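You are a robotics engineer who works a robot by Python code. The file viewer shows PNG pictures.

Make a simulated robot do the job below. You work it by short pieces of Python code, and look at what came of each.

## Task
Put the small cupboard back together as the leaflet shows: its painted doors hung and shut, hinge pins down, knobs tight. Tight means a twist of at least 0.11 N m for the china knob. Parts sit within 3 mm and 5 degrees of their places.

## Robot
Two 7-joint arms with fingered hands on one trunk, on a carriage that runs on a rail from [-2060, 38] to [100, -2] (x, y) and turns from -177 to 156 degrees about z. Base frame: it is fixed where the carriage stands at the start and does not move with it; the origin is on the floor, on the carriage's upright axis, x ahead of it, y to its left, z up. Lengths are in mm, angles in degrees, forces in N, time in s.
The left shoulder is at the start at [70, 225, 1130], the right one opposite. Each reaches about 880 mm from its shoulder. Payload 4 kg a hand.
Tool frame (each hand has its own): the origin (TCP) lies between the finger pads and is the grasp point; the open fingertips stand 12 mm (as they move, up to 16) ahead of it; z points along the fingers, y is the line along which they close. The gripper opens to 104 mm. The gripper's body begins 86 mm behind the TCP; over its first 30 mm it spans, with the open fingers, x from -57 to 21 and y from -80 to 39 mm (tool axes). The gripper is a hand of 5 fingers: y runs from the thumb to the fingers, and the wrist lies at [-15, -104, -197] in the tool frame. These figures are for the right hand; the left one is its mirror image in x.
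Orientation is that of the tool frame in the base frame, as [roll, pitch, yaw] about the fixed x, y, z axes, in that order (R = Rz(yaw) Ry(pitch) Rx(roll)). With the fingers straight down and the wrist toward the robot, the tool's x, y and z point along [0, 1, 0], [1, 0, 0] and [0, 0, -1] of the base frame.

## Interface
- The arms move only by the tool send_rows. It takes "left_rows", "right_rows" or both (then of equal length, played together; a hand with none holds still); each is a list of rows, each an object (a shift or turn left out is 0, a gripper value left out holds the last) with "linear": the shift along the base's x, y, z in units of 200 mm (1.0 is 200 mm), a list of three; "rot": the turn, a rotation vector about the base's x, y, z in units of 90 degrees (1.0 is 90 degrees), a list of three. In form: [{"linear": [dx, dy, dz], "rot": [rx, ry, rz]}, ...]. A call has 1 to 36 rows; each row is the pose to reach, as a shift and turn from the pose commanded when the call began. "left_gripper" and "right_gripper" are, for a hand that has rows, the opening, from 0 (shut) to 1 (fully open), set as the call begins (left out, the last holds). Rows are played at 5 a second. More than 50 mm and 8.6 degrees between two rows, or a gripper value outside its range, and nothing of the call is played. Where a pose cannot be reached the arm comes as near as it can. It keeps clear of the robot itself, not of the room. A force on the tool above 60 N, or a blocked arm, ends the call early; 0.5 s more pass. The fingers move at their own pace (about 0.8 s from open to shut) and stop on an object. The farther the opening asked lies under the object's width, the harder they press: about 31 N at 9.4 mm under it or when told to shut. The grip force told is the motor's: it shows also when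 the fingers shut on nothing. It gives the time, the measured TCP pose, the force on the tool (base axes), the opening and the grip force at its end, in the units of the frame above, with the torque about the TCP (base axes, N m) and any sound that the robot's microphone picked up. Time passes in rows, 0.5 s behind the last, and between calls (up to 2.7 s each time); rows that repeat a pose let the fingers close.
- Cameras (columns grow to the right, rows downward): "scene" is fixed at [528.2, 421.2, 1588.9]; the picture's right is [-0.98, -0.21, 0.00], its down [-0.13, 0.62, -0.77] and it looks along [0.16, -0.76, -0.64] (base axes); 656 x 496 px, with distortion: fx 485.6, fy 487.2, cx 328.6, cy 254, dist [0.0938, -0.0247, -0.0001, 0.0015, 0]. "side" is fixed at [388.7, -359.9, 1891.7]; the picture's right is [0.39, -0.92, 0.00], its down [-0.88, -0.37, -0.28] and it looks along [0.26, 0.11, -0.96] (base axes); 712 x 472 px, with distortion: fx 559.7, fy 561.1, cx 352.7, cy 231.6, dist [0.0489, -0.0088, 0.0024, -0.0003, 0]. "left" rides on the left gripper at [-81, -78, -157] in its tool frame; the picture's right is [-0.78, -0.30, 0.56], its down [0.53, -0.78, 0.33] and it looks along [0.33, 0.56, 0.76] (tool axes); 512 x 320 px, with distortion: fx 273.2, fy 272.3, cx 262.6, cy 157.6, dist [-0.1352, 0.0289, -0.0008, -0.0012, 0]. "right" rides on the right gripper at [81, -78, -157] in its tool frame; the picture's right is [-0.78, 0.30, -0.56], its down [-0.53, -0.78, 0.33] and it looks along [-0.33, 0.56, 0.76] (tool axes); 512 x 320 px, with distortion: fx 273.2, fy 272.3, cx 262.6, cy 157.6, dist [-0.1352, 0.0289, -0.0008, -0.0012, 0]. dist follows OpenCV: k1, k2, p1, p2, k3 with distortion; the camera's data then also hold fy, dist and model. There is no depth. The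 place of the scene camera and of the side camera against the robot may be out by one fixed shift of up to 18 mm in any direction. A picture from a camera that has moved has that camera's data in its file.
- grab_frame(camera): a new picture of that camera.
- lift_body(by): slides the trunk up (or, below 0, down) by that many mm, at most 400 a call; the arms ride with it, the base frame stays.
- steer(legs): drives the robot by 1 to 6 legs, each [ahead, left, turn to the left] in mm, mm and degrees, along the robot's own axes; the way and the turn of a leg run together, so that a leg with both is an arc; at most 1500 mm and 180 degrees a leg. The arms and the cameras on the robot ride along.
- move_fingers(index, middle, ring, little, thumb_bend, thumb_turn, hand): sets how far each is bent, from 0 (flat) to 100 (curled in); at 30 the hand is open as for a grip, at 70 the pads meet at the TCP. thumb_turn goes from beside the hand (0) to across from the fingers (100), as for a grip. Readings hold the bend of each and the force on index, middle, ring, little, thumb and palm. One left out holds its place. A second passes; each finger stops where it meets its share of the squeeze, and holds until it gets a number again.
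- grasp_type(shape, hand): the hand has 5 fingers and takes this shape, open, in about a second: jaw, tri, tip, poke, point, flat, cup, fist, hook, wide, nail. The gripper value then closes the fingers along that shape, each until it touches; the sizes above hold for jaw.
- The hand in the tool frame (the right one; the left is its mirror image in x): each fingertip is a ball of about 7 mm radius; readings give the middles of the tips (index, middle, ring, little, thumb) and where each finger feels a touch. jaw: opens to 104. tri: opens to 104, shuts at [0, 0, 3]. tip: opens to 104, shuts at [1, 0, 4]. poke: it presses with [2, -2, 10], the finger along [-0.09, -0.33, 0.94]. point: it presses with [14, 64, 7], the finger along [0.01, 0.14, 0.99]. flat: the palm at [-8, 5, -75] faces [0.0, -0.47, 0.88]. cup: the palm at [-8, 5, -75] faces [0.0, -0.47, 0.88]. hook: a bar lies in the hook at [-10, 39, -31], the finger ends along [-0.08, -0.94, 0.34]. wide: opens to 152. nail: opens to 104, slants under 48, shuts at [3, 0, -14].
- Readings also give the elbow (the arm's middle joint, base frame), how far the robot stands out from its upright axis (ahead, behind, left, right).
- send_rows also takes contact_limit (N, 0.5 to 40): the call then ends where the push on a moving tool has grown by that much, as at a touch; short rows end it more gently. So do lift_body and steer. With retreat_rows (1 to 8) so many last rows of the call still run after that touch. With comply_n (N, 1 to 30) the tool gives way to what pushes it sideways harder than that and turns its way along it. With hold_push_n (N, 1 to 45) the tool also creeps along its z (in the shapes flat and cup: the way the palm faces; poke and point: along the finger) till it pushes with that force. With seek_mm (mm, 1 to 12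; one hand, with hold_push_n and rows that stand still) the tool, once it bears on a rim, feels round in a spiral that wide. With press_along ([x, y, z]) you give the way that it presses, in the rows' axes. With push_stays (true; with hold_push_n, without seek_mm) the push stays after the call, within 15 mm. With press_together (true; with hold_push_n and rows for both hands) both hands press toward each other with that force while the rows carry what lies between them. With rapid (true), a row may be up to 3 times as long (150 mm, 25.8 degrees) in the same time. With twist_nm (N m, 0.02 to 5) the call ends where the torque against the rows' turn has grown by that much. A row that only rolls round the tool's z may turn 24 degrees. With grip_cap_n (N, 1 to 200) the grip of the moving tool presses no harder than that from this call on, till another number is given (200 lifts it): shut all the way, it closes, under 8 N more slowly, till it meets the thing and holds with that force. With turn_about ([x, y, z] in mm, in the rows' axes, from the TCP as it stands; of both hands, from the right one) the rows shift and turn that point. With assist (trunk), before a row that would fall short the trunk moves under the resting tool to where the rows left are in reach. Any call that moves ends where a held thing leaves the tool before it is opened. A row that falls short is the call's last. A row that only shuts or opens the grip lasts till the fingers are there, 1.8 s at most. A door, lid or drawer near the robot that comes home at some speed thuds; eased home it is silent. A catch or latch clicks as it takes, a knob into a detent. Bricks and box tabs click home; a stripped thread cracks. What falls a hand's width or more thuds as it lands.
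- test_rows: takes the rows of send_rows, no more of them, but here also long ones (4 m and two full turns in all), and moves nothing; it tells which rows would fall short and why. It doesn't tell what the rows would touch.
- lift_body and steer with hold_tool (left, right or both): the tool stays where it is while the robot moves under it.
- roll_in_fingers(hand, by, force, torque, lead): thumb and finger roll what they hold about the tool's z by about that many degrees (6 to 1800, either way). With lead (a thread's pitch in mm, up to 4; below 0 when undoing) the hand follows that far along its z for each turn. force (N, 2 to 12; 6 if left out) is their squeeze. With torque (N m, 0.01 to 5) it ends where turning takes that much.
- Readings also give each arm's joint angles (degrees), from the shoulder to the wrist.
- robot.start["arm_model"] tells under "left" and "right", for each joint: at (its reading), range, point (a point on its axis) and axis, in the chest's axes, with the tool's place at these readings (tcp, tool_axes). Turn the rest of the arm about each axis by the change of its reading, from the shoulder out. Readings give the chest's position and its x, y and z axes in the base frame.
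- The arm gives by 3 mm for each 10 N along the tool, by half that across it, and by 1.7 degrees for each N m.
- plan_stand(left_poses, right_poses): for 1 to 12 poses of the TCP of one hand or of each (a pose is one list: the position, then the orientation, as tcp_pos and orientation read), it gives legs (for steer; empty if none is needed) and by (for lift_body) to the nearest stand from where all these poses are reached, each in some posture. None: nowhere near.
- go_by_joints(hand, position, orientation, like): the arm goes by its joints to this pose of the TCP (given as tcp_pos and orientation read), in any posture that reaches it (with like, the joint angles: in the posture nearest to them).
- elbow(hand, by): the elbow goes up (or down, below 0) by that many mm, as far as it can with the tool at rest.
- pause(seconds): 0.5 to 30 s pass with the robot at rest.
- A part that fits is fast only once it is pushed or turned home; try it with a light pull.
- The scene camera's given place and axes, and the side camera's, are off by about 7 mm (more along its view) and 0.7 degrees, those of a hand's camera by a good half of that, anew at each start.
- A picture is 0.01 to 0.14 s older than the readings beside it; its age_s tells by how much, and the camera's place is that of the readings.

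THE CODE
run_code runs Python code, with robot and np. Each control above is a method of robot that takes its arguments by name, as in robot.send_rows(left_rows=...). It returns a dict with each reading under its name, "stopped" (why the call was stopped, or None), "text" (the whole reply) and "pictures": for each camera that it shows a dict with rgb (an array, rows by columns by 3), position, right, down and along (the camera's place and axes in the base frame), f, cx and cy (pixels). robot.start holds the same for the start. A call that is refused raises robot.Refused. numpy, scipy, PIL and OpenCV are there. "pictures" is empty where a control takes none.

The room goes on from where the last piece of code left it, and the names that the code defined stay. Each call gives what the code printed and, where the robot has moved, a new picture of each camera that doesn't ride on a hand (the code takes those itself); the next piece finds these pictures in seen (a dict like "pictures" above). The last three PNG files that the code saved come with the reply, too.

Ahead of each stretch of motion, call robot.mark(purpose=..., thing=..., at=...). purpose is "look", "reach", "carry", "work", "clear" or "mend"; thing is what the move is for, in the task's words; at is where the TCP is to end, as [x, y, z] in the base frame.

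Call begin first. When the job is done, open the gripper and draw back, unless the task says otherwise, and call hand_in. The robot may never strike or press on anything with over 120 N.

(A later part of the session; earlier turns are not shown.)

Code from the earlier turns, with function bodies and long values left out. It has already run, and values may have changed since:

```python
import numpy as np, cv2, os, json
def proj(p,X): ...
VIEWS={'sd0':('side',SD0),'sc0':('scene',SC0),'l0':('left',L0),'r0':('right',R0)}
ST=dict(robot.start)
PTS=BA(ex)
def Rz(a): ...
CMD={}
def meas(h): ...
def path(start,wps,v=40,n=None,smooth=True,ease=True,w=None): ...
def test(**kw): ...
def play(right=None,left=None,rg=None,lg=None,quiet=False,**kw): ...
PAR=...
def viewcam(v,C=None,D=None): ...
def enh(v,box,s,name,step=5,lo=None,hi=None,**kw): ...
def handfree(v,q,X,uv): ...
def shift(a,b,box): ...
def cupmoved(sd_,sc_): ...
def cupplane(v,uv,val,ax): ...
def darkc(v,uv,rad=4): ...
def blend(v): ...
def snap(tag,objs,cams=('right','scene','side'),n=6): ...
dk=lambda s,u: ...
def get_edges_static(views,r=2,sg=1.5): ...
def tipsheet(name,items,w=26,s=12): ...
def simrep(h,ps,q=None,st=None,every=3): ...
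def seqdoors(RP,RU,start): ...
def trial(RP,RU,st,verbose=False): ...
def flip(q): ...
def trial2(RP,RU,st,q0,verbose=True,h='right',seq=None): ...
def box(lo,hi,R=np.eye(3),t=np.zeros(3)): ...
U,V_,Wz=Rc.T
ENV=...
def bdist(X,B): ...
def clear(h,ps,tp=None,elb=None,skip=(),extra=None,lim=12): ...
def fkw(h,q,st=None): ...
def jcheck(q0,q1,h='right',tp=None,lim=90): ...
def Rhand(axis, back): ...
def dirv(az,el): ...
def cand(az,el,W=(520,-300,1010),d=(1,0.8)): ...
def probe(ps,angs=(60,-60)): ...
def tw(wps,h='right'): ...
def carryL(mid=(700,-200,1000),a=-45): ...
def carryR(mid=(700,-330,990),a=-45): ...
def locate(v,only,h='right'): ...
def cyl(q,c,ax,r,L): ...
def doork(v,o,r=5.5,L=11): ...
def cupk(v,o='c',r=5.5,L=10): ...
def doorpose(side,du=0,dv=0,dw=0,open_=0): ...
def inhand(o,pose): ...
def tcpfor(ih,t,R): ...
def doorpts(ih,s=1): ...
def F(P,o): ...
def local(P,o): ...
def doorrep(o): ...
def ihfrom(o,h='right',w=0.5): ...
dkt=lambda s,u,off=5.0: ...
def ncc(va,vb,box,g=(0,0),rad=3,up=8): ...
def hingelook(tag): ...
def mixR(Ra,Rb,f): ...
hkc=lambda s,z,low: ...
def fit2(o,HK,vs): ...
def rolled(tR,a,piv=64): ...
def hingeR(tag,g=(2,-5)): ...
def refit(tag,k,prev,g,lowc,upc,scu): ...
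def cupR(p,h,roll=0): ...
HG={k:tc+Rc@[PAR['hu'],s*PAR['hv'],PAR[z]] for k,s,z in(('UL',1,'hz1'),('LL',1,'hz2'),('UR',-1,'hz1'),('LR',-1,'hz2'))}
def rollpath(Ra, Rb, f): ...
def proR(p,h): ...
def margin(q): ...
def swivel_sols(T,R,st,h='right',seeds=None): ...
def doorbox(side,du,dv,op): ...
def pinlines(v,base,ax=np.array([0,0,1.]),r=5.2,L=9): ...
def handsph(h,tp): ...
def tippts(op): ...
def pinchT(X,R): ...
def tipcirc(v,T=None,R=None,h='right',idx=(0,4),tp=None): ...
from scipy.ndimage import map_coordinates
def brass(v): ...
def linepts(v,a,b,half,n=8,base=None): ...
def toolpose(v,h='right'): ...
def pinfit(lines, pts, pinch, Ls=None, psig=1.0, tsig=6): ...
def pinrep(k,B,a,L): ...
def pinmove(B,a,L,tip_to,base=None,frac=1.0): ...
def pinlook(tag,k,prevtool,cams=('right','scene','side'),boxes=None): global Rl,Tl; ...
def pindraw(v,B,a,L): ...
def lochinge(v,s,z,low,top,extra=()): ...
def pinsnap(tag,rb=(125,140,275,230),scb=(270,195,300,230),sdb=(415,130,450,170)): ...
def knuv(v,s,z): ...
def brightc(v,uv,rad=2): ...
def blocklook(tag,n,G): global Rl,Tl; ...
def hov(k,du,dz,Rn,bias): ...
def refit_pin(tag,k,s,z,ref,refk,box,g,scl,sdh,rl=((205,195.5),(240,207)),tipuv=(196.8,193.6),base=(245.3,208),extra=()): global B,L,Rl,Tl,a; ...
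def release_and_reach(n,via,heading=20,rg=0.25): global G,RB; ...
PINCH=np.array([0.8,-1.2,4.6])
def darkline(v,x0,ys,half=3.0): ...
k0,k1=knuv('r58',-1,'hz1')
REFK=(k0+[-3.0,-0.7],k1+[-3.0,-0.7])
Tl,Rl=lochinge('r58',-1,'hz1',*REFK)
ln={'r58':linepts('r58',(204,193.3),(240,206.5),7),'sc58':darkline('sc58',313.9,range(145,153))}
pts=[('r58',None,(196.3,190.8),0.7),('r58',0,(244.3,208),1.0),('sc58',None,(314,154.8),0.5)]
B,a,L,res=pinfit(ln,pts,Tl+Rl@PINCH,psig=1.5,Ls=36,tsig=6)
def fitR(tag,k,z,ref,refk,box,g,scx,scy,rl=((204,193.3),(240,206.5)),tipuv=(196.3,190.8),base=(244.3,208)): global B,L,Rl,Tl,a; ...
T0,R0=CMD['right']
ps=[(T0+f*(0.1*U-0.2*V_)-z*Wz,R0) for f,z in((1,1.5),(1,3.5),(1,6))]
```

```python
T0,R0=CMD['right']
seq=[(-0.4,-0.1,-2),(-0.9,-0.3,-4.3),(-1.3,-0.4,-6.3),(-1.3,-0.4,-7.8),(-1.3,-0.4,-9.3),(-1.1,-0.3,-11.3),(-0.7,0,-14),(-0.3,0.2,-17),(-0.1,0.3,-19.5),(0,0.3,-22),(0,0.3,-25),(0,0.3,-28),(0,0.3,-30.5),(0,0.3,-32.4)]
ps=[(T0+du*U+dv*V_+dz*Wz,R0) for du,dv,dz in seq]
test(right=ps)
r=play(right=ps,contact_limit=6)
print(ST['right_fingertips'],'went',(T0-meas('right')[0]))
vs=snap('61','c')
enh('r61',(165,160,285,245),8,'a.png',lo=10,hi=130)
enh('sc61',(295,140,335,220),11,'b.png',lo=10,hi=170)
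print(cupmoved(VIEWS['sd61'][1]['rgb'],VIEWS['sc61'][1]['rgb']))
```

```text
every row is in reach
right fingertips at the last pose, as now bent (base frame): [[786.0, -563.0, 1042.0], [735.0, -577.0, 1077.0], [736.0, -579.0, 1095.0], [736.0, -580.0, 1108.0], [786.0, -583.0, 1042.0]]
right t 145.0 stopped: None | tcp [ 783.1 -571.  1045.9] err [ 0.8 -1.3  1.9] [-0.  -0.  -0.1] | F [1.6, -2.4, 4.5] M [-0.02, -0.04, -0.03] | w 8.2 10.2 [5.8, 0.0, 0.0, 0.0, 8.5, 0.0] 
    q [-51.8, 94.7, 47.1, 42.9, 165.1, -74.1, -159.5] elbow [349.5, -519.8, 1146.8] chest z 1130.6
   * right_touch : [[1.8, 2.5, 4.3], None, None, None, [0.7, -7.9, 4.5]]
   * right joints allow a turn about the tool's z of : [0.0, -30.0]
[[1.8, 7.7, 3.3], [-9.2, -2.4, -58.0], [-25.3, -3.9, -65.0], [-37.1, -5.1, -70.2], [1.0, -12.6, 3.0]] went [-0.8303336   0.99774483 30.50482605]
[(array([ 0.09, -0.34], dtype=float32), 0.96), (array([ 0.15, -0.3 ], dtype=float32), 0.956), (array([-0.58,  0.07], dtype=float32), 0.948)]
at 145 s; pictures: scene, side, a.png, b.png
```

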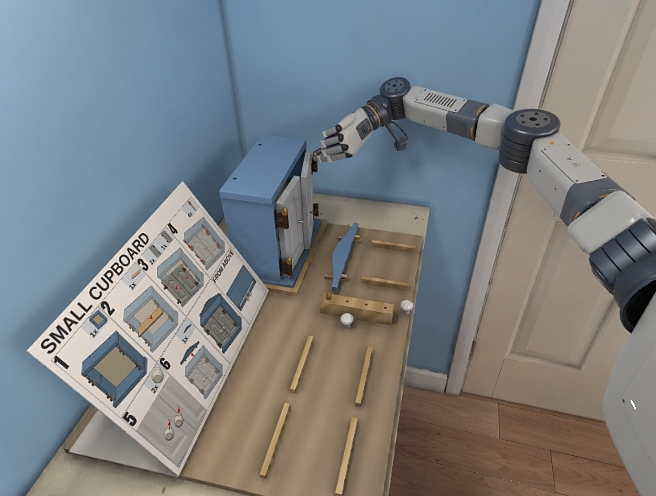

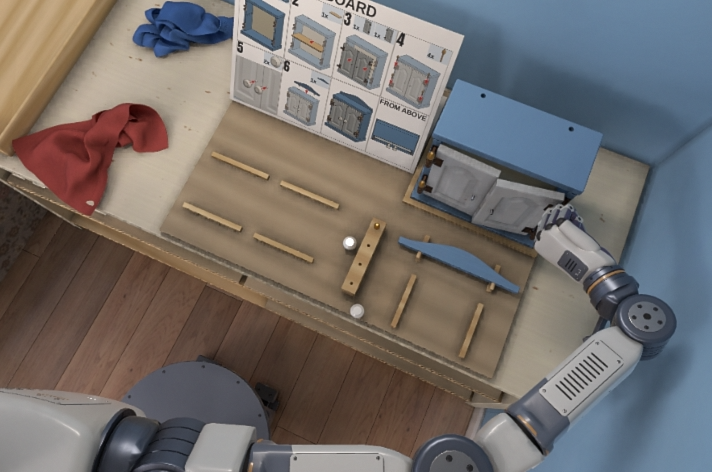

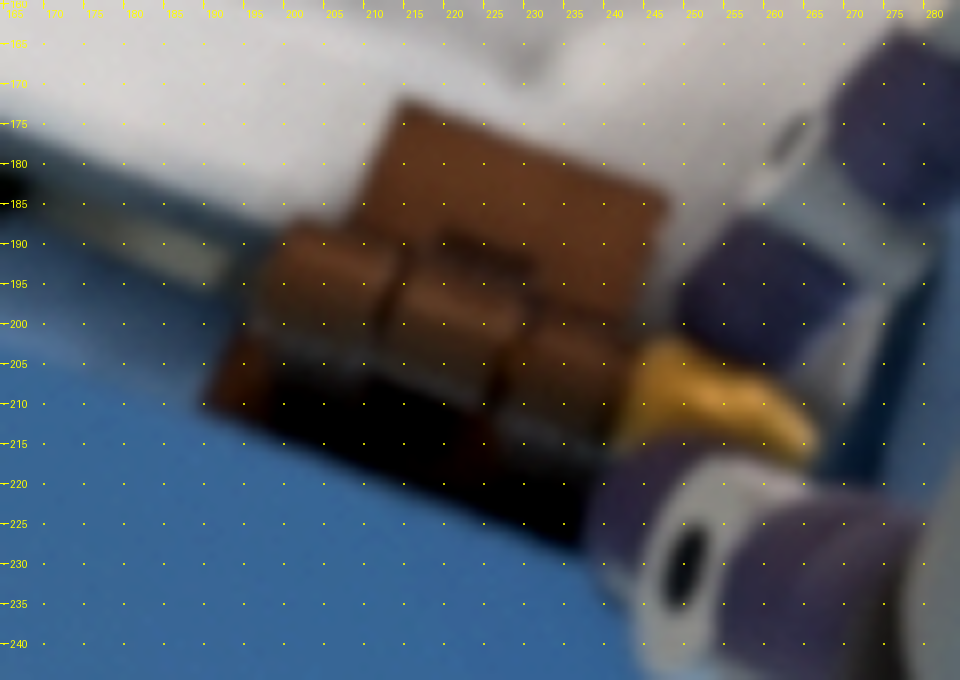

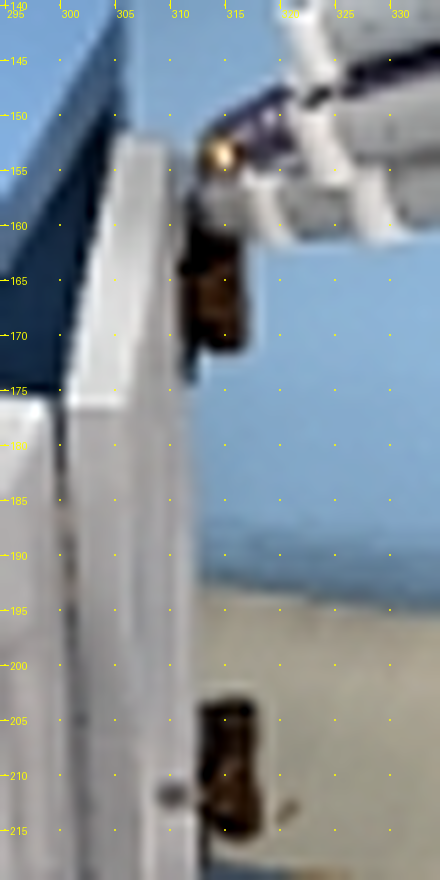

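```python
T0,R0=CMD['right']; hd=R0[:,2]*[1,1,0]; hd/=np.linalg.norm(hd)
robot.mark(purpose='clear',thing='hinge pin',at=[float(x) for x in T0-30*hd])
r=play(right=[(T0+[0,0,1.5]-0.3*hd,R0),(T0+[0,0,2]-1.5*hd,R0),(T0+[0,0,2.5]-5*hd,R0),(T0+[0,0,4]-16*hd,R0)],rg=0.18)
T0,R0=CMD['right']
RB=proR(25,20); G=np.array([*PTS['P1'][:2],PAR['kz']+8.0]); PINCH=np.array([0.8,-1.0,4.3]); Tg=pinchT(G,RB)-[0,0,1.5]
wps=[(T0-25*hd+[0,5,2],R0),(np.array([690,-430,1000.]),mixR(R0,RB,0.5)),(Tg-34*RB[:,2]+[0,-6,26],mixR(R0,RB,0.95)),(Tg-22*RB[:,2]+[0,0,5],RB),(Tg-12*RB[:,2],RB)]
ps=path((T0,R0),wps,v=38)
ENV['pins']=box((687,-298,870),(700,-284,887))
print(len(ps),clear('right',ps,tp=tippts(26),lim=15)); test(right=ps)
vs=snap('62','c'); enh('sc62',(295,140,335,220),11,'b.png',lo=10,hi=170); enh('r62',(100,130,285,245),5,'a.png',lo=10,hi=130)
```

```text
right t 146.3 stopped: None | tcp [ 768.1 -571.2 1047.3] err [ 1.8 -0.1 -0.7] [-0.   0.2  0.2] | F [0.7, -0.5, -0.2] M [0.03, 0.0, 0.02] | w 19.6 0.1 [0.1, 0.1, 0.0, 0.0, 0.1, 0.1] 
    q [-46.8, 90.6, 49.2, 47.2, 157.2, -74.2, -155.9] elbow [333.5, -527.3, 1136.2] chest z 1130.6
   * right joints allow a turn about the tool's z of : [140.0, -40.0]
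12 {'wallR': (14.1, 'cuff', 0), 'block': (5.6, 'idx', 11), 'pins': (6.6, 'idx', 11)}
every row is in reach
right fingertips at the last pose, as now bent (base frame): [[679.0, -282.0, 883.0], [643.0, -316.0, 913.0], [643.0, -318.0, 932.0], [643.0, -320.0, 944.0], [689.0, -313.0, 883.0]]
at 146 s; pictures: scene, side, b.png, a.png
```

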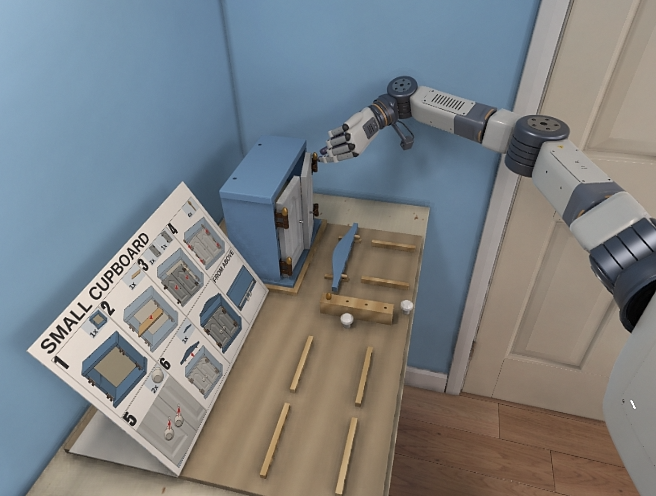

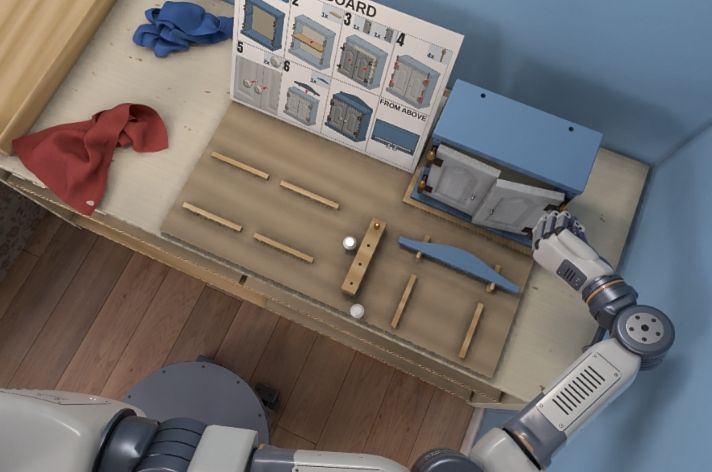

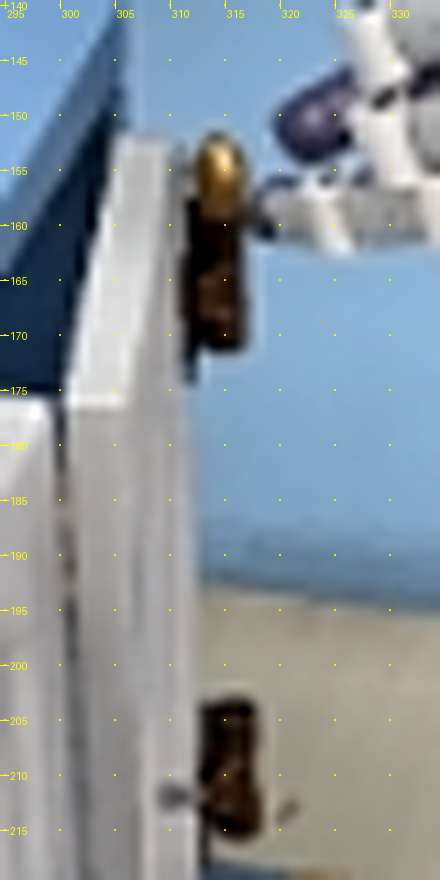

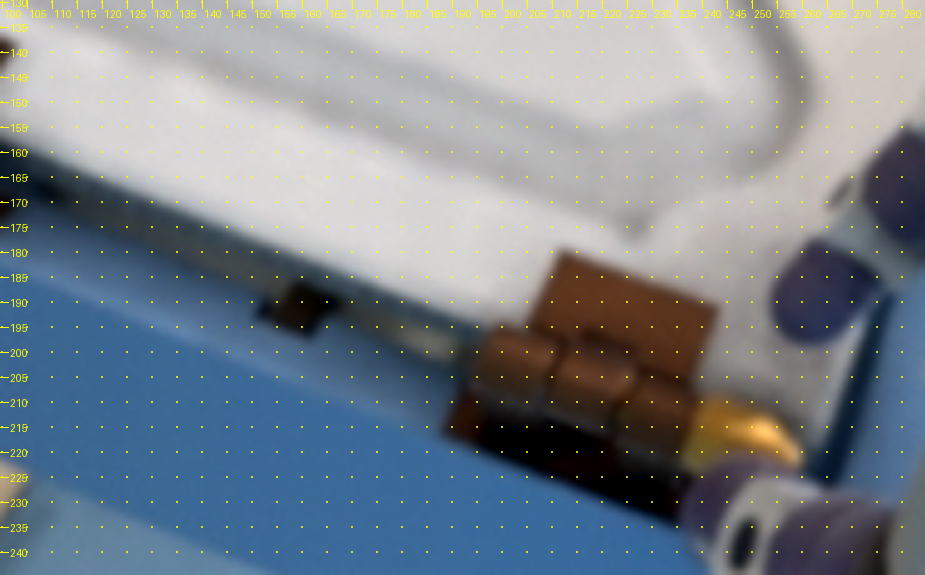

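```python
robot.mark(purpose='reach',thing='hinge pin',at=[float(x) for x in Tg])
r=play(right=ps,rg=0.25)
blocklook('63','P1',G)
```

```text
right t 149.3 stopped: None | tcp [ 681.2 -298.1  883. ] err [ 1.5 -2.  -1.5] [-0.4  0.3 -0.2] | F [0.0, 0.1, 0.2] M [-0.01, 0.03, -0.01] | w 27.7 0.2 [0.0, 0.0, 0.0, 0.1, 0.1, 0.0] 
    q [-33.7, 64.1, 28.7, 103.2, 131.8, -47.2, -147.9] elbow [241.5, -518.5, 1002.9] chest z 1129.9
   * right joints allow a turn about the tool's z of : [170.0, -240.0]
located [ 680.99 -297.04  884.46] cmd [ 679.73 -296.13  884.54] read [681.2, -298.1, 883.0] rot vs cmd [-0.49  0.18 -0.24] VD [ 1.15 -0.1   0.22 -0.05  0.07  0.08]
grip point in tool [-0.4  0.4 14.8] [-0.5, 20.1, 4.4] [-0.3, -21.0, 3.0]
at 149 s; pictures: scene, side, a.png, b.png, c.png
```

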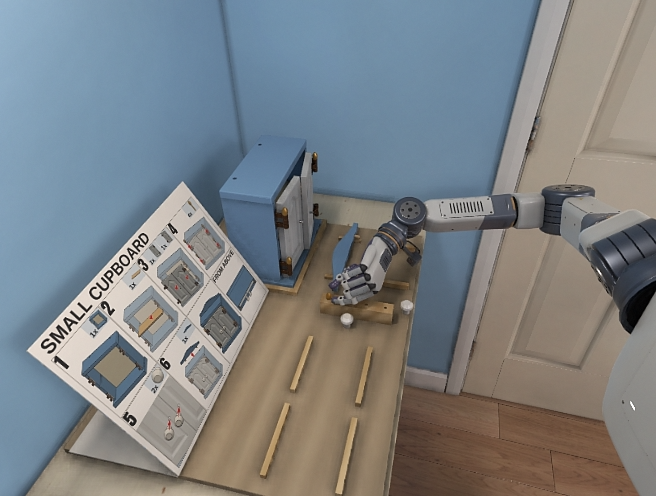

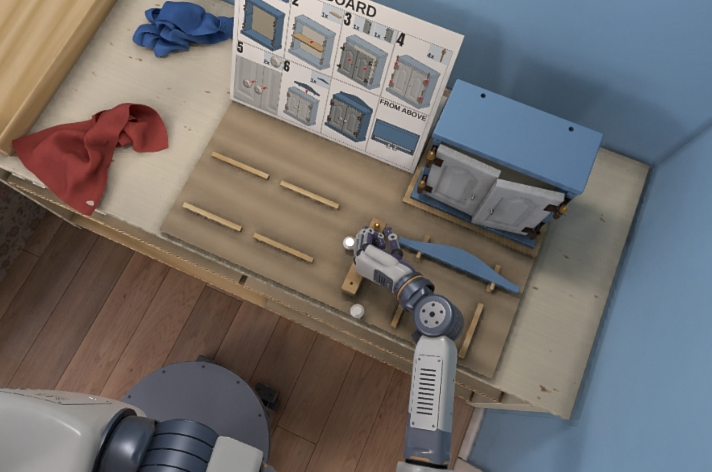

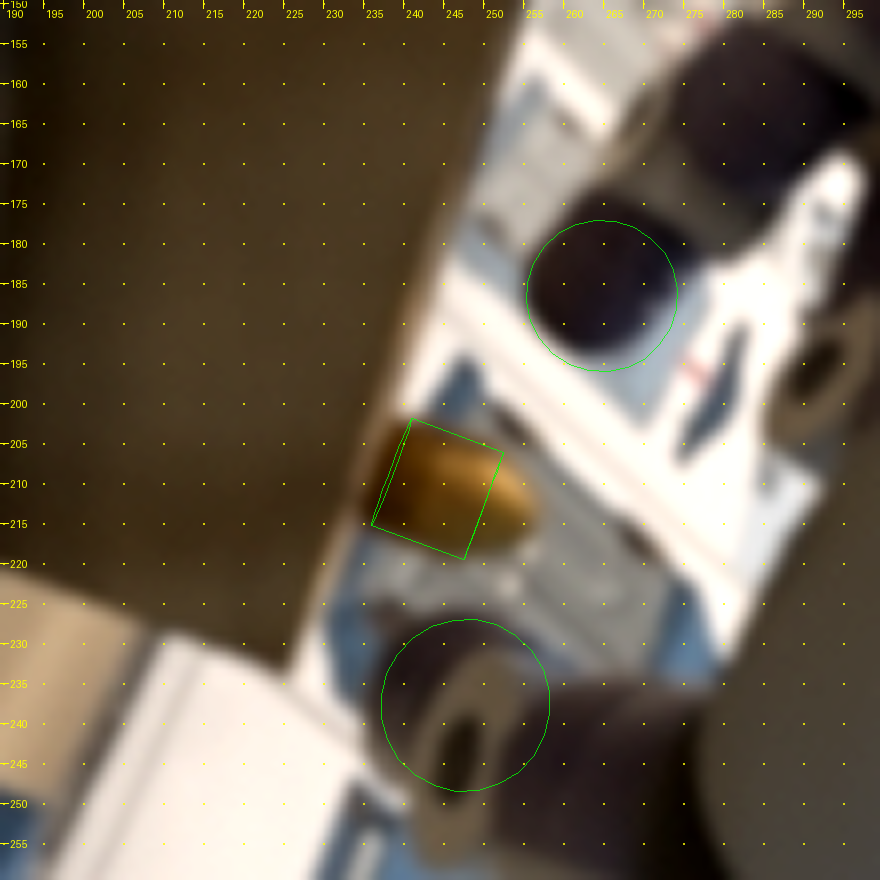

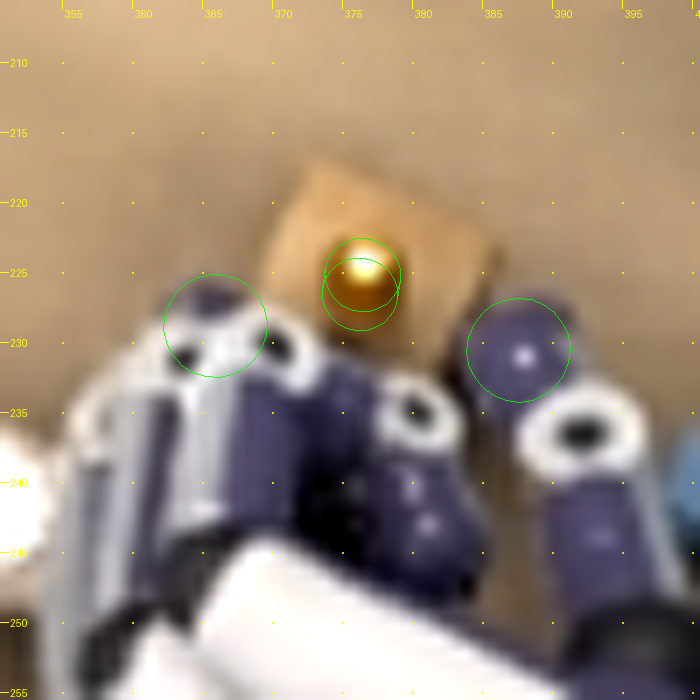

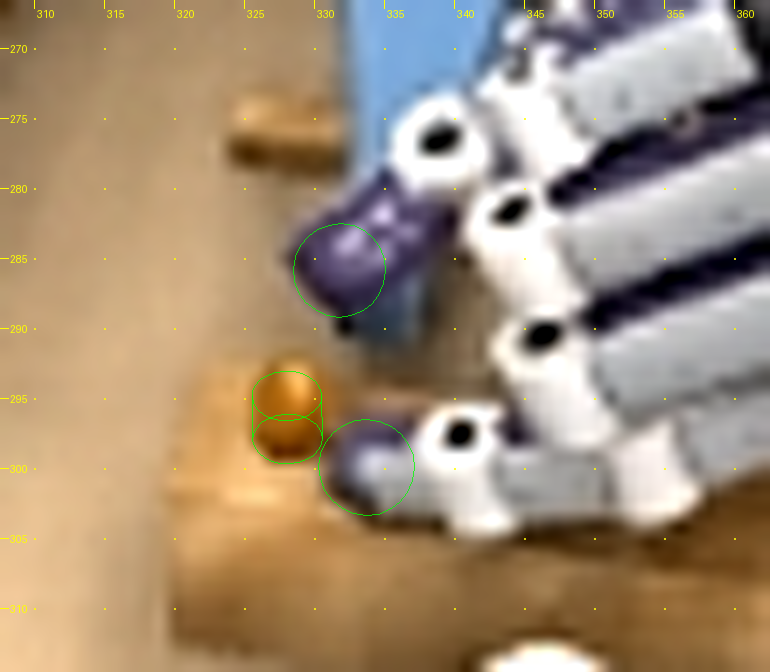

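```python
Tl=Tl+[0,0,1.7]
d=G+[0,0,0.2]-(Tl+Rl@PINCH); print(d)
T0,R0=CMD['right']; R1=mixR(R0,RB@Rl.T@R0,0.7)
r=play(right=path((T0,R0),[(T0+d,R1)],n=3,ease=False),contact_limit=3)
blocklook('64','P1',G)
T0,R0=CMD['right']
PINCH=np.array([0.8,-1.2,4.6])
RH_R=Rz(-12)@R0; Rnom=proR(25,8)
bias=np.array([-1.0,0.0,-2.0])
up=[(T0+[0,0,z],R0) for z in(3,9,17,26,36,46)]
top=(hov('LR',-4,16,Rnom,bias),RH_R); end=(hov('LR',-4,9,Rnom,bias),RH_R)
ps=up+path(up[-1],[(T0+[4,-25,72],Rz(-1)@R0),(top[0]+[-50,40,2],Rz(1)@RH_R),(top[0]+[-18,6,1],RH_R),top],v=38)+path(top,[end],n=2,ease=False)
pinpts=np.array([PINCH+R0.T@[0,0,-z] for z in(-9,10,25,44)])
print(len(ps),clear('right',ps[6:],tp=tippts(8),extra=pinpts,lim=15))
test(right=ps+[(hov('LR',0,z,Rnom,bias),RH_R) for z in(0,-20,-38)])
```

```text
[ 8.96315699  4.66115421 -4.9754525 ]
right t 150.3 stopped: None | tcp [ 691.  -294.4  878.1] err [ 2.3 -2.9 -1.5] [-0.2 -0.   0. ] | F [1.1, 0.4, -0.2] M [-0.01, 0.02, 0.04] | w 27.7 0.1 [0.1, 0.0, 0.0, 0.1, 0.0, 0.1] 
    q [-29.5, 64.4, 24.1, 101.0, 132.9, -47.3, -149.8] elbow [252.8, -514.8, 999.9] chest z 1129.9
   * right joints allow a turn about the tool's z of : [180.0, -210.0]
located [ 690.87 -294.2   880.21] cmd [ 688.69 -291.47  879.57] read [691.0, -294.4, 878.1] rot vs cmd [-0.09 -0.2   0.07] VD [ 0.89  0.27 -0.02  0.04 -0.16  0.13]
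grip point in tool [0.2 1.  3.7] [-0.5, 20.1, 4.4] [-0.3, -21.0, 3.0]
19 {'pins': (6.6, 'held', 0), 'wallR': (3.9, 'cuff', 12), 'h-1hz1': (10.4, 'ring', 10), 'h-1hz2': (6.3, 'held', 12), 'doorRs': (7.4, 'idx', 10)}
every row is in reach
right fingertips at the last pose, as now bent (base frame): [[785.0, -552.0, 914.0], [746.0, -582.0, 942.0], [745.0, -585.0, 962.0], [744.0, -586.0, 974.0], [789.0, -592.0, 914.0]]
at 150 s; pictures: scene, side, a.png, b.png, c.png
```

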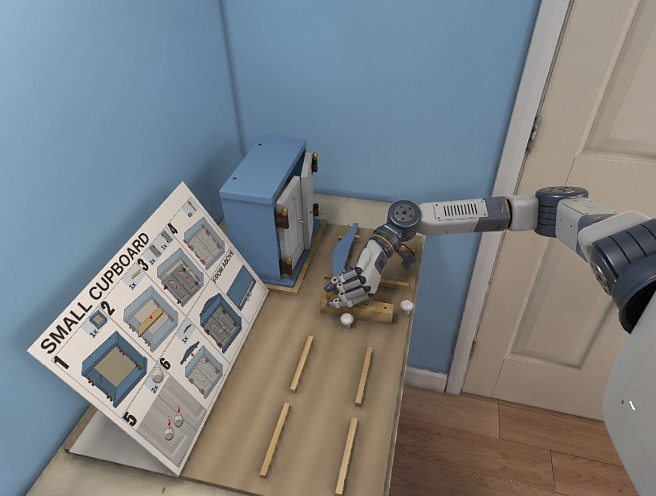

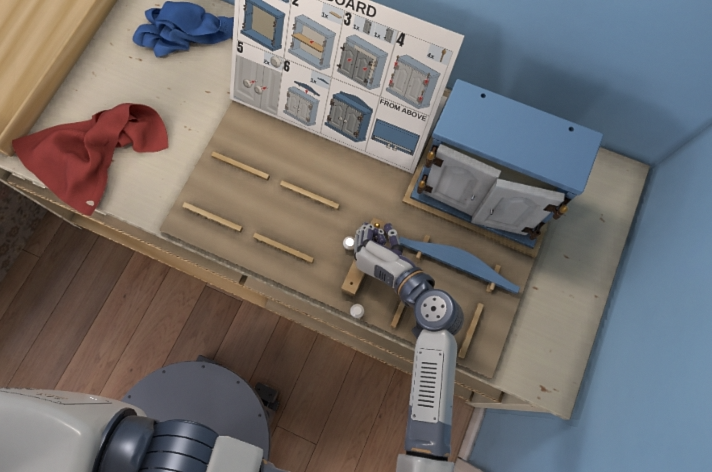

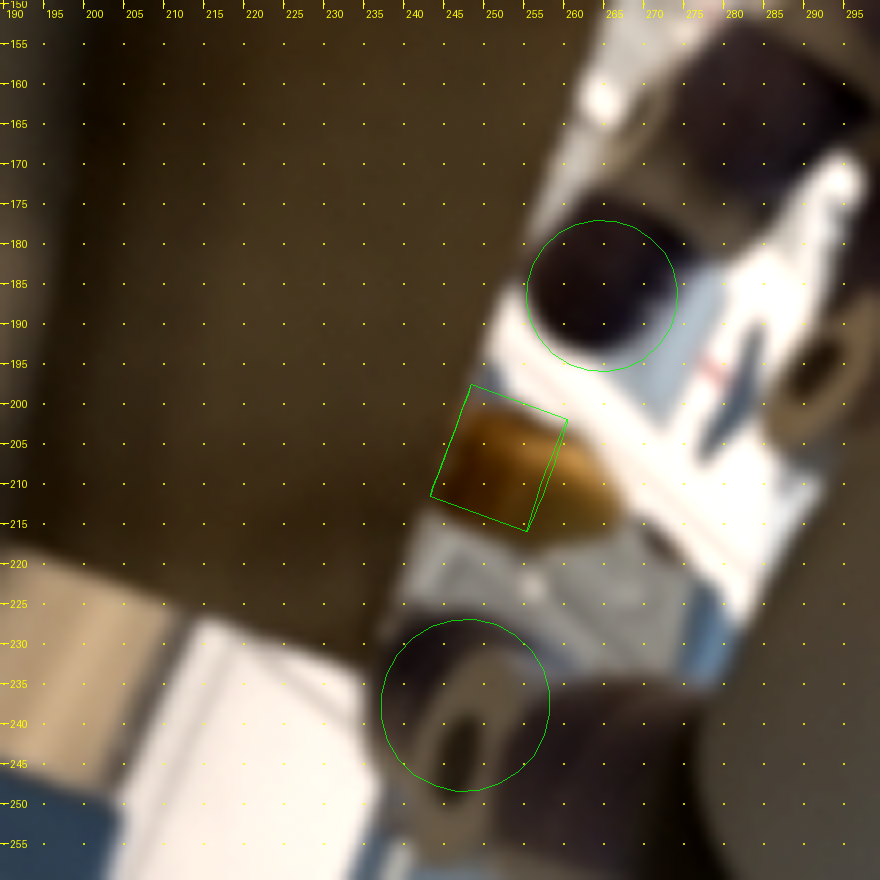

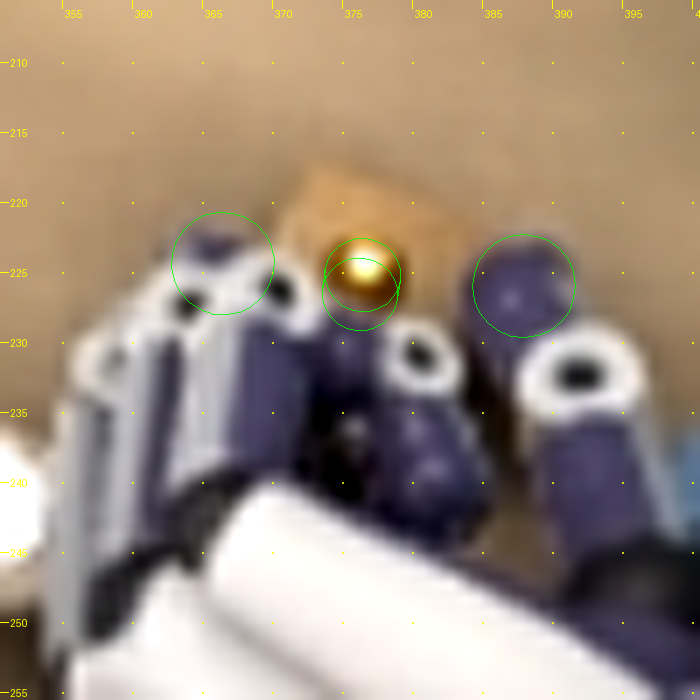

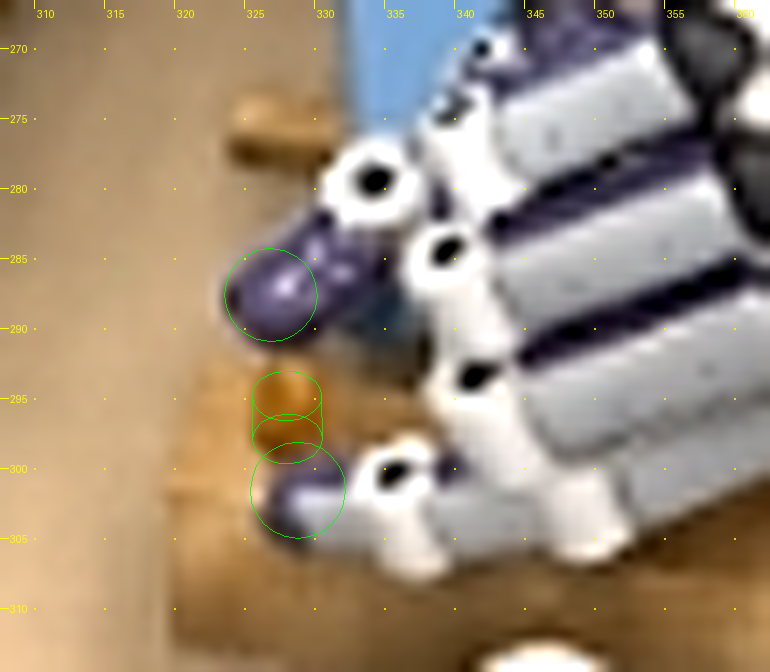

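```python
T0,R0=CMD['right']
r=play(right=[(T0+[0,0.6,0.4],R0)]*4,rg=0.0,grip_cap_n=10)
print(ST['right_fingertips'])
assert min(ST['right_finger forces'][0],ST['right_finger forces'][4])>6
T0,R0=CMD['right']
RH_R=Rz(-13)@R0; Rnom=proR(25,7)
up=[(T0+[0,0,z],R0) for z in(3,9,17,26,36,46)]
top=(hov('LR',-4,16,Rnom,bias),RH_R); end=(hov('LR',-4,9,Rnom,bias),RH_R)
ps=up+path(up[-1],[(T0+[4,-25,72],Rz(-2)@R0),(top[0]+[-50,40,2],RH_R),(top[0]+[-18,7,1],RH_R),top],v=38)+path(top,[end],n=2,ease=False)
print(len(ps),clear('right',ps[6:],extra=pinpts,lim=15)); test(right=ps)
robot.mark(purpose='carry',thing='hinge pin',at=[float(x) for x in hov('LR',0,-36,Rnom,0)])
r=play(right=ps)
pinsnap('65',rb=(125,130,275,230),scb=(300,180,330,220),sdb=(520,205,555,245))
```

```text
right t 152.5 stopped: None | tcp [ 691.4 -293.4  879.4] err [ 2.7 -2.5 -0.6] [-0.2  0.1  0.2] | F [0.0, 0.9, 0.3] M [-0.01, -0.04, 0.0] | w 7.2 4.4 [3.7, 0.1, 0.1, 0.0, 3.3, 0.0] 
    q [-29.5, 64.4, 24.2, 101.2, 132.8, -47.1, -149.5] elbow [250.9, -514.4, 999.8] chest z 1129.9
   * left_mean force : [0.14, 0.19, -0.05]
   * right_mean force : [-0.51, 0.12, 0.44]
   * right_touch : [[0.9, 3.4, 5.0], None, None, None, [-0.6, -7.4, 5.0]]
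   * right joints allow a turn about the tool's z of : [180.0, -210.0]
[[1.8, 9.3, 4.0], [-8.4, -3.4, -56.4], [-25.0, -5.9, -63.0], [-36.5, -6.2, -68.3], [-0.4, -13.9, 3.3]]
Traceback (most recent call last):
  File "code148", line 4, in <module>
    assert min(ST['right_finger forces'][0],ST['right_finger forces'][4])>6
           ^^^^^^^^^^^^^^^^^^^^^^^^^^^^^^^^^^^^^^^^^^^^^^^^^^^^^^^^^^^^^^^^
AssertionError
at 153 s; pictures: scene, side
```

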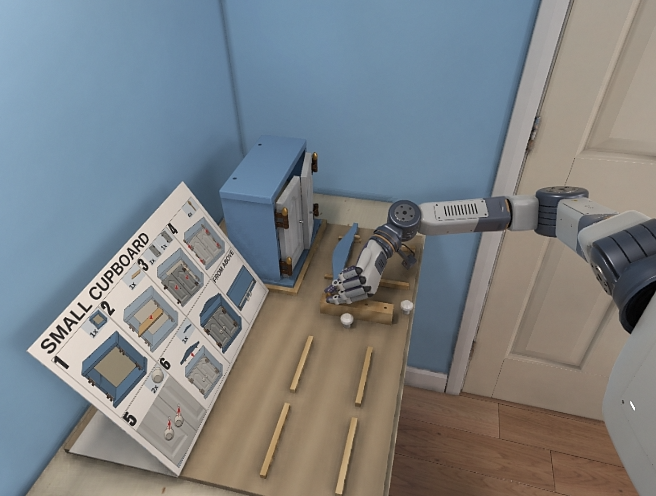

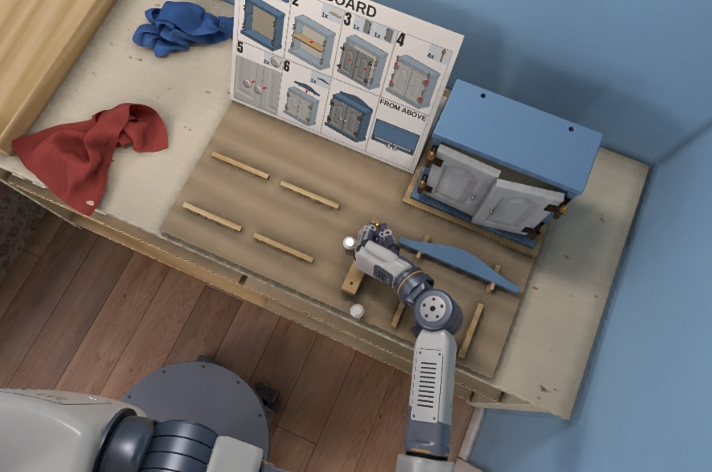

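```python
T0,R0=CMD['right']
RH_R=Rz(-13)@R0; Rnom=proR(25,7)
up=[(T0+[0,0,z],R0) for z in(3,9,17,26,36,46)]
top=(hov('LR',-4,16,Rnom,bias),RH_R); end=(hov('LR',-4,9,Rnom,bias),RH_R)
ps=up+path(up[-1],[(T0+[4,-25,72],Rz(-2)@R0),(top[0]+[-50,40,2],RH_R),(top[0]+[-18,7,1],RH_R),top],v=34)+path(top,[end],n=2,ease=False)
print(len(ps),clear('right',ps[6:],extra=pinpts,lim=15)); test(right=ps)
robot.mark(purpose='carry',thing='hinge pin',at=[float(x) for x in hov('LR',0,-36,Rnom,0)])
r=play(right=ps)
pinsnap('65',rb=(125,130,275,230),scb=(300,180,330,220),sdb=(520,205,555,245))
```

```text
20 {'pins': (5.0, 'held', 0), 'wallR': (6.7, 'cuff', 11), 'h-1hz1': (10.3, 'ring', 11), 'h-1hz2': (6.3, 'held', 13), 'doorRs': (7.6, 'idx', 11)}
every row is in reach
right fingertips at the last pose, as now bent (base frame): [[782.0, -562.0, 960.0], [732.0, -581.0, 994.0], [734.0, -584.0, 1012.0], [734.0, -585.0, 1024.0], [784.0, -585.0, 961.0]]
right t 157.3 stopped: None | tcp [ 779.7 -569.6  962.8] err [0.8 0.5 0.5] [0.1 0.3 0. ] | F [0.9, 0.4, -0.3] M [0.02, 0.0, 0.01] | w 6.6 4.3 [3.8, 0.0, 0.0, 0.0, 3.6, 0.0] 
    q [28.5, 74.3, -6.4, 36.7, 133.4, -82.5, -159.0] elbow [369.4, -499.9, 1054.2] chest z 1129.8
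   * right_touch : [[0.6, 4.2, 5.3], None, None, None, [-0.3, -7.9, 4.9]]
   * right joints allow a turn about the tool's z of : [150.0, -30.0]
at 157 s; pictures: scene, side, a.png, b.png, c.png
```

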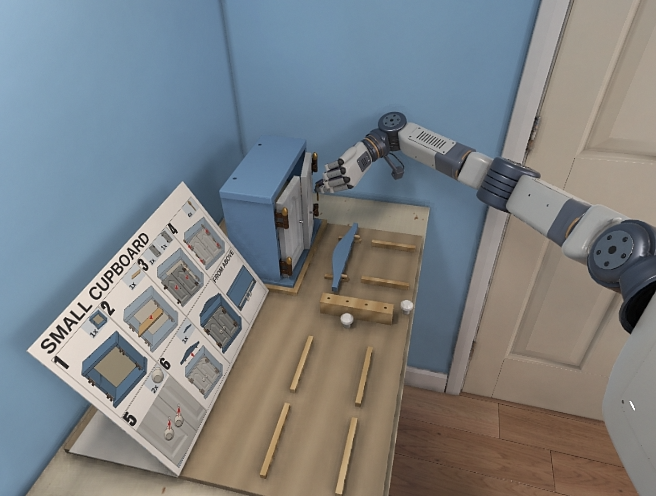

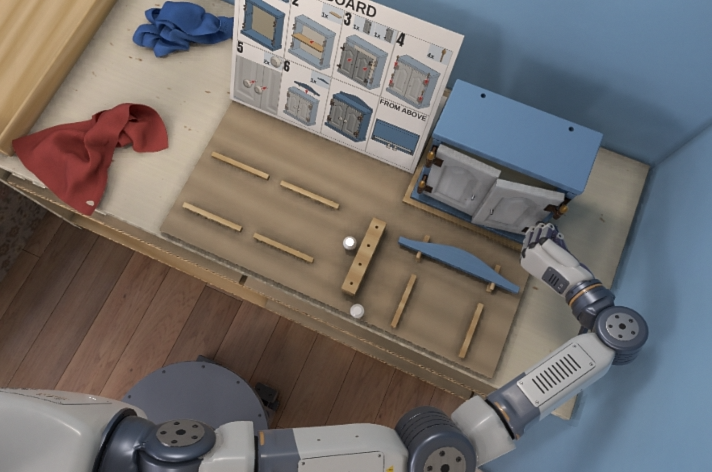

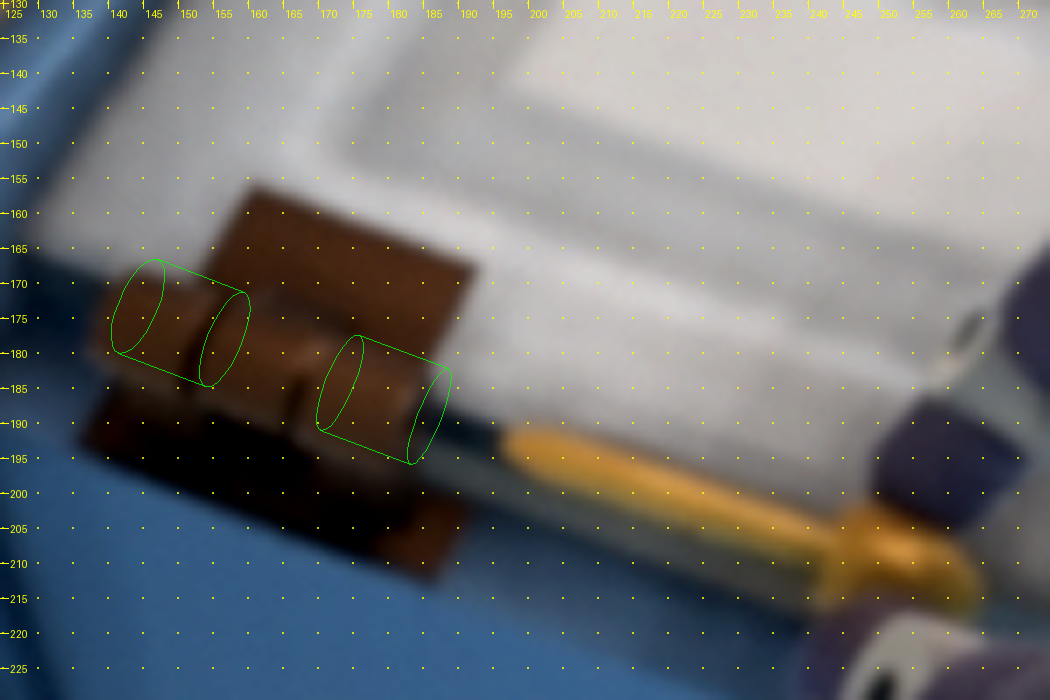

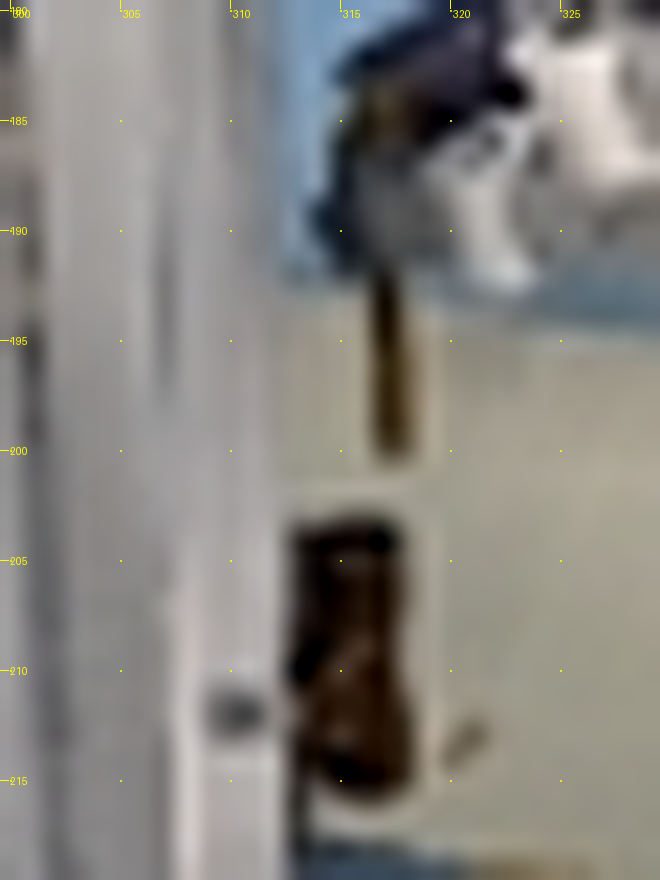

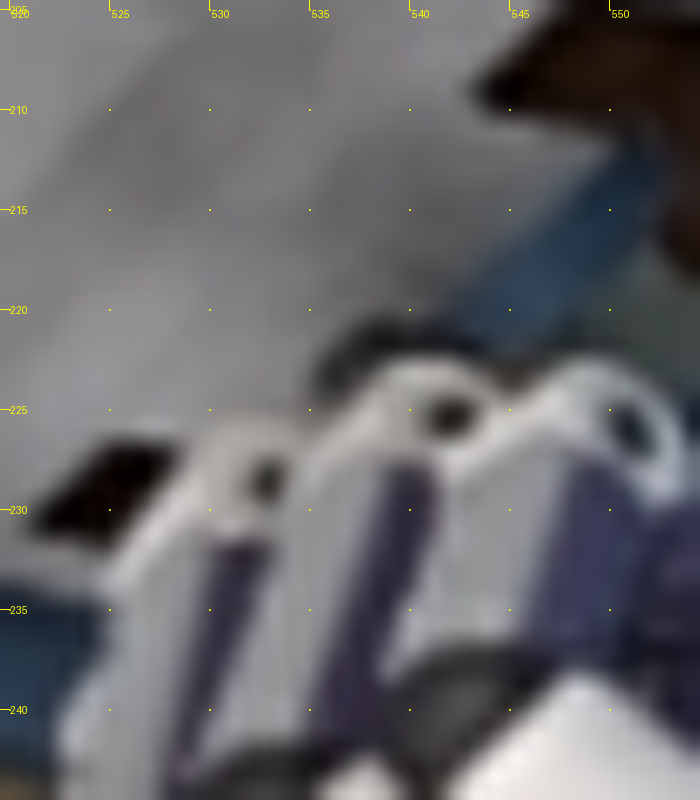

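```python
import inspect
print(knuv('r65',-1,'hz2'), knuv('r58',-1,'hz1') if 'r58' in VIEWS else None)
enh('r65',(135,150,255,220),8,'c.png',lo=10,hi=110)
d=fitR('65','LR','hz2','58',REFK,(143,162,180,190),(-1.5,4),317.3,[193,194,195,196,197,198],rl=((204,194),(240,206.5)),tipuv=(196,191.5),base=(244.3,208))
```

```text
[array([150.51680598, 175.6891162 ]), array([179.56013309, 186.67035979])] [array([149.32198785, 172.72565493]), array([178.80434921, 184.0693137 ])]
knuckle shift [-0.625  3.125] 0.982
r65 [ 0.77 -0.15  0.8  -0.01 -0.04  0.01]

pts>0.8px []
tip [-4.28 -1.07  9.03] head base [-4.06  0.13 45.01] lean (du,dv per height, deg) [0.35 1.9 ] L 36
[ 0.5  0.1 -0.1  0.   0.1 -0.1 -0.1  0.  -0.1 -0.1 -0.1  0.2  0.1  0.1 -0.4  0.4  0.3  0.2  0.  -0.1  0.1  0.1  0.3  0. ]
at 157 s; pictures: c.png, a.png, b.png
```

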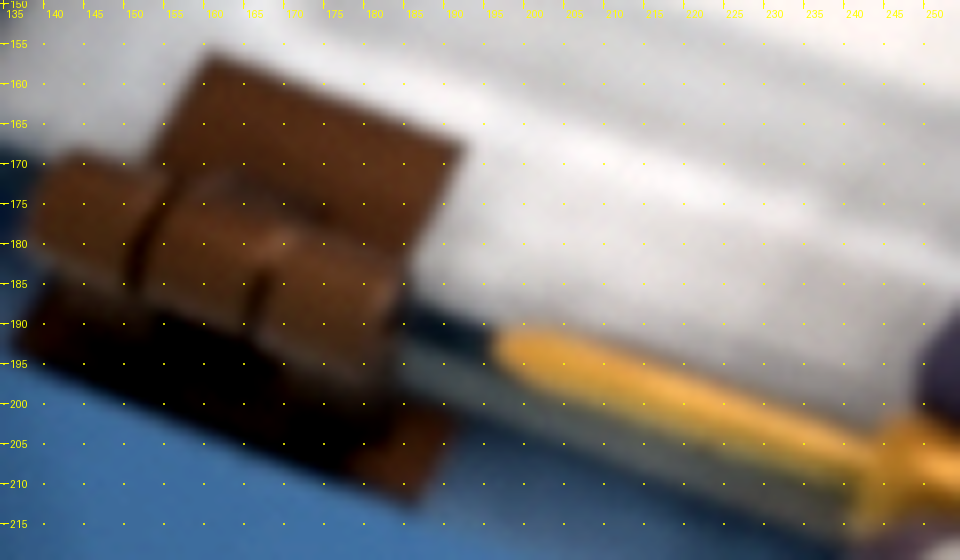

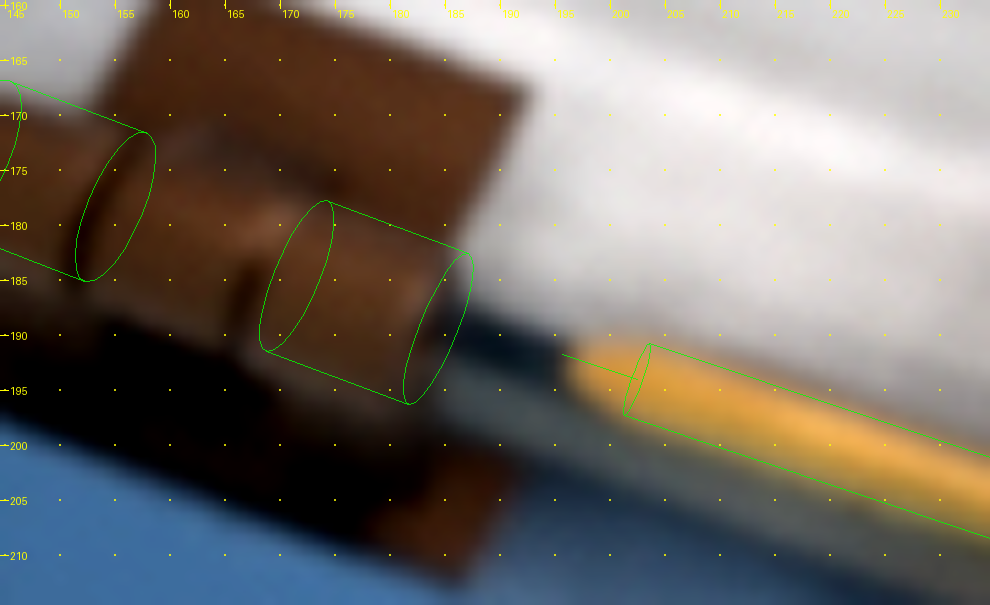

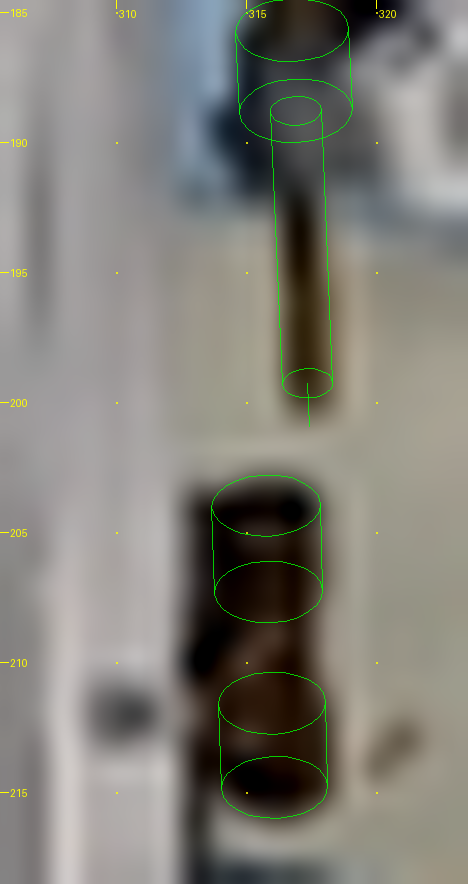

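```python
Rc,tc=F(PAR,'c')
T0,R0=CMD['right']
Tn=T0+Rc@np.array([3.7,0.7,-7.3])
robot.mark(purpose='carry',thing='hinge pin',at=[float(x) for x in Tn])
r=play(right=path(CMD['right'],[(Tn,R0)],n=4),contact_limit=3)
vs=snap('66','c')
d=fitR('66','LR','hz2','58',REFK,(143,162,180,190),(7,6),316,[195,196,197,198,199,200],rl=((204,194),(240,206.5)),tipuv=(196,191.5),base=(244.3,208))
enh('r66',(135,150,255,220),8,'c.png',lo=10,hi=110)
```

```text
right t 158.9 stopped: None | tcp [ 783.3 -571.4  955.3] err [ 0.7 -1.9  0.3] [0.1 0.3 0. ] | F [-0.4, -0.2, 0.0] M [0.04, 0.03, 0.03] | w 6.6 4.8 [4.0, 0.0, 0.1, 0.1, 3.6, 0.0] 
    q [32.0, 72.9, -7.9, 34.2, 131.3, -83.4, -160.0] elbow [373.4, -499.4, 1052.3] chest z 1129.8
   * right_touch : [[0.6, 3.1, 5.2], None, None, None, [0.6, -7.3, 5.2]]
   * right joints allow a turn about the tool's z of : [150.0, -20.0]
knuckle shift [8.5 3.5] 0.976
r66 [ 1.98 -0.07  0.24 -0.   -0.05  0.01]

pts>0.8px []
tip [ 0.31 -0.81  1.7 ] head base [-0.07  0.1  37.69] lean (du,dv per height, deg) [-0.61  1.45] L 36
[ 0.4  0.4 -0.2 -0.3  0.2  0.1  0.  -0.2 -0.3 -0.2  0.   0.1  0.1  0.2 -0.3  0.5  0.1  0.1  0.2  0.   0.  -0.1  0.2  0. ]
at 159 s; pictures: scene, side, a.png, b.png, c.png
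```

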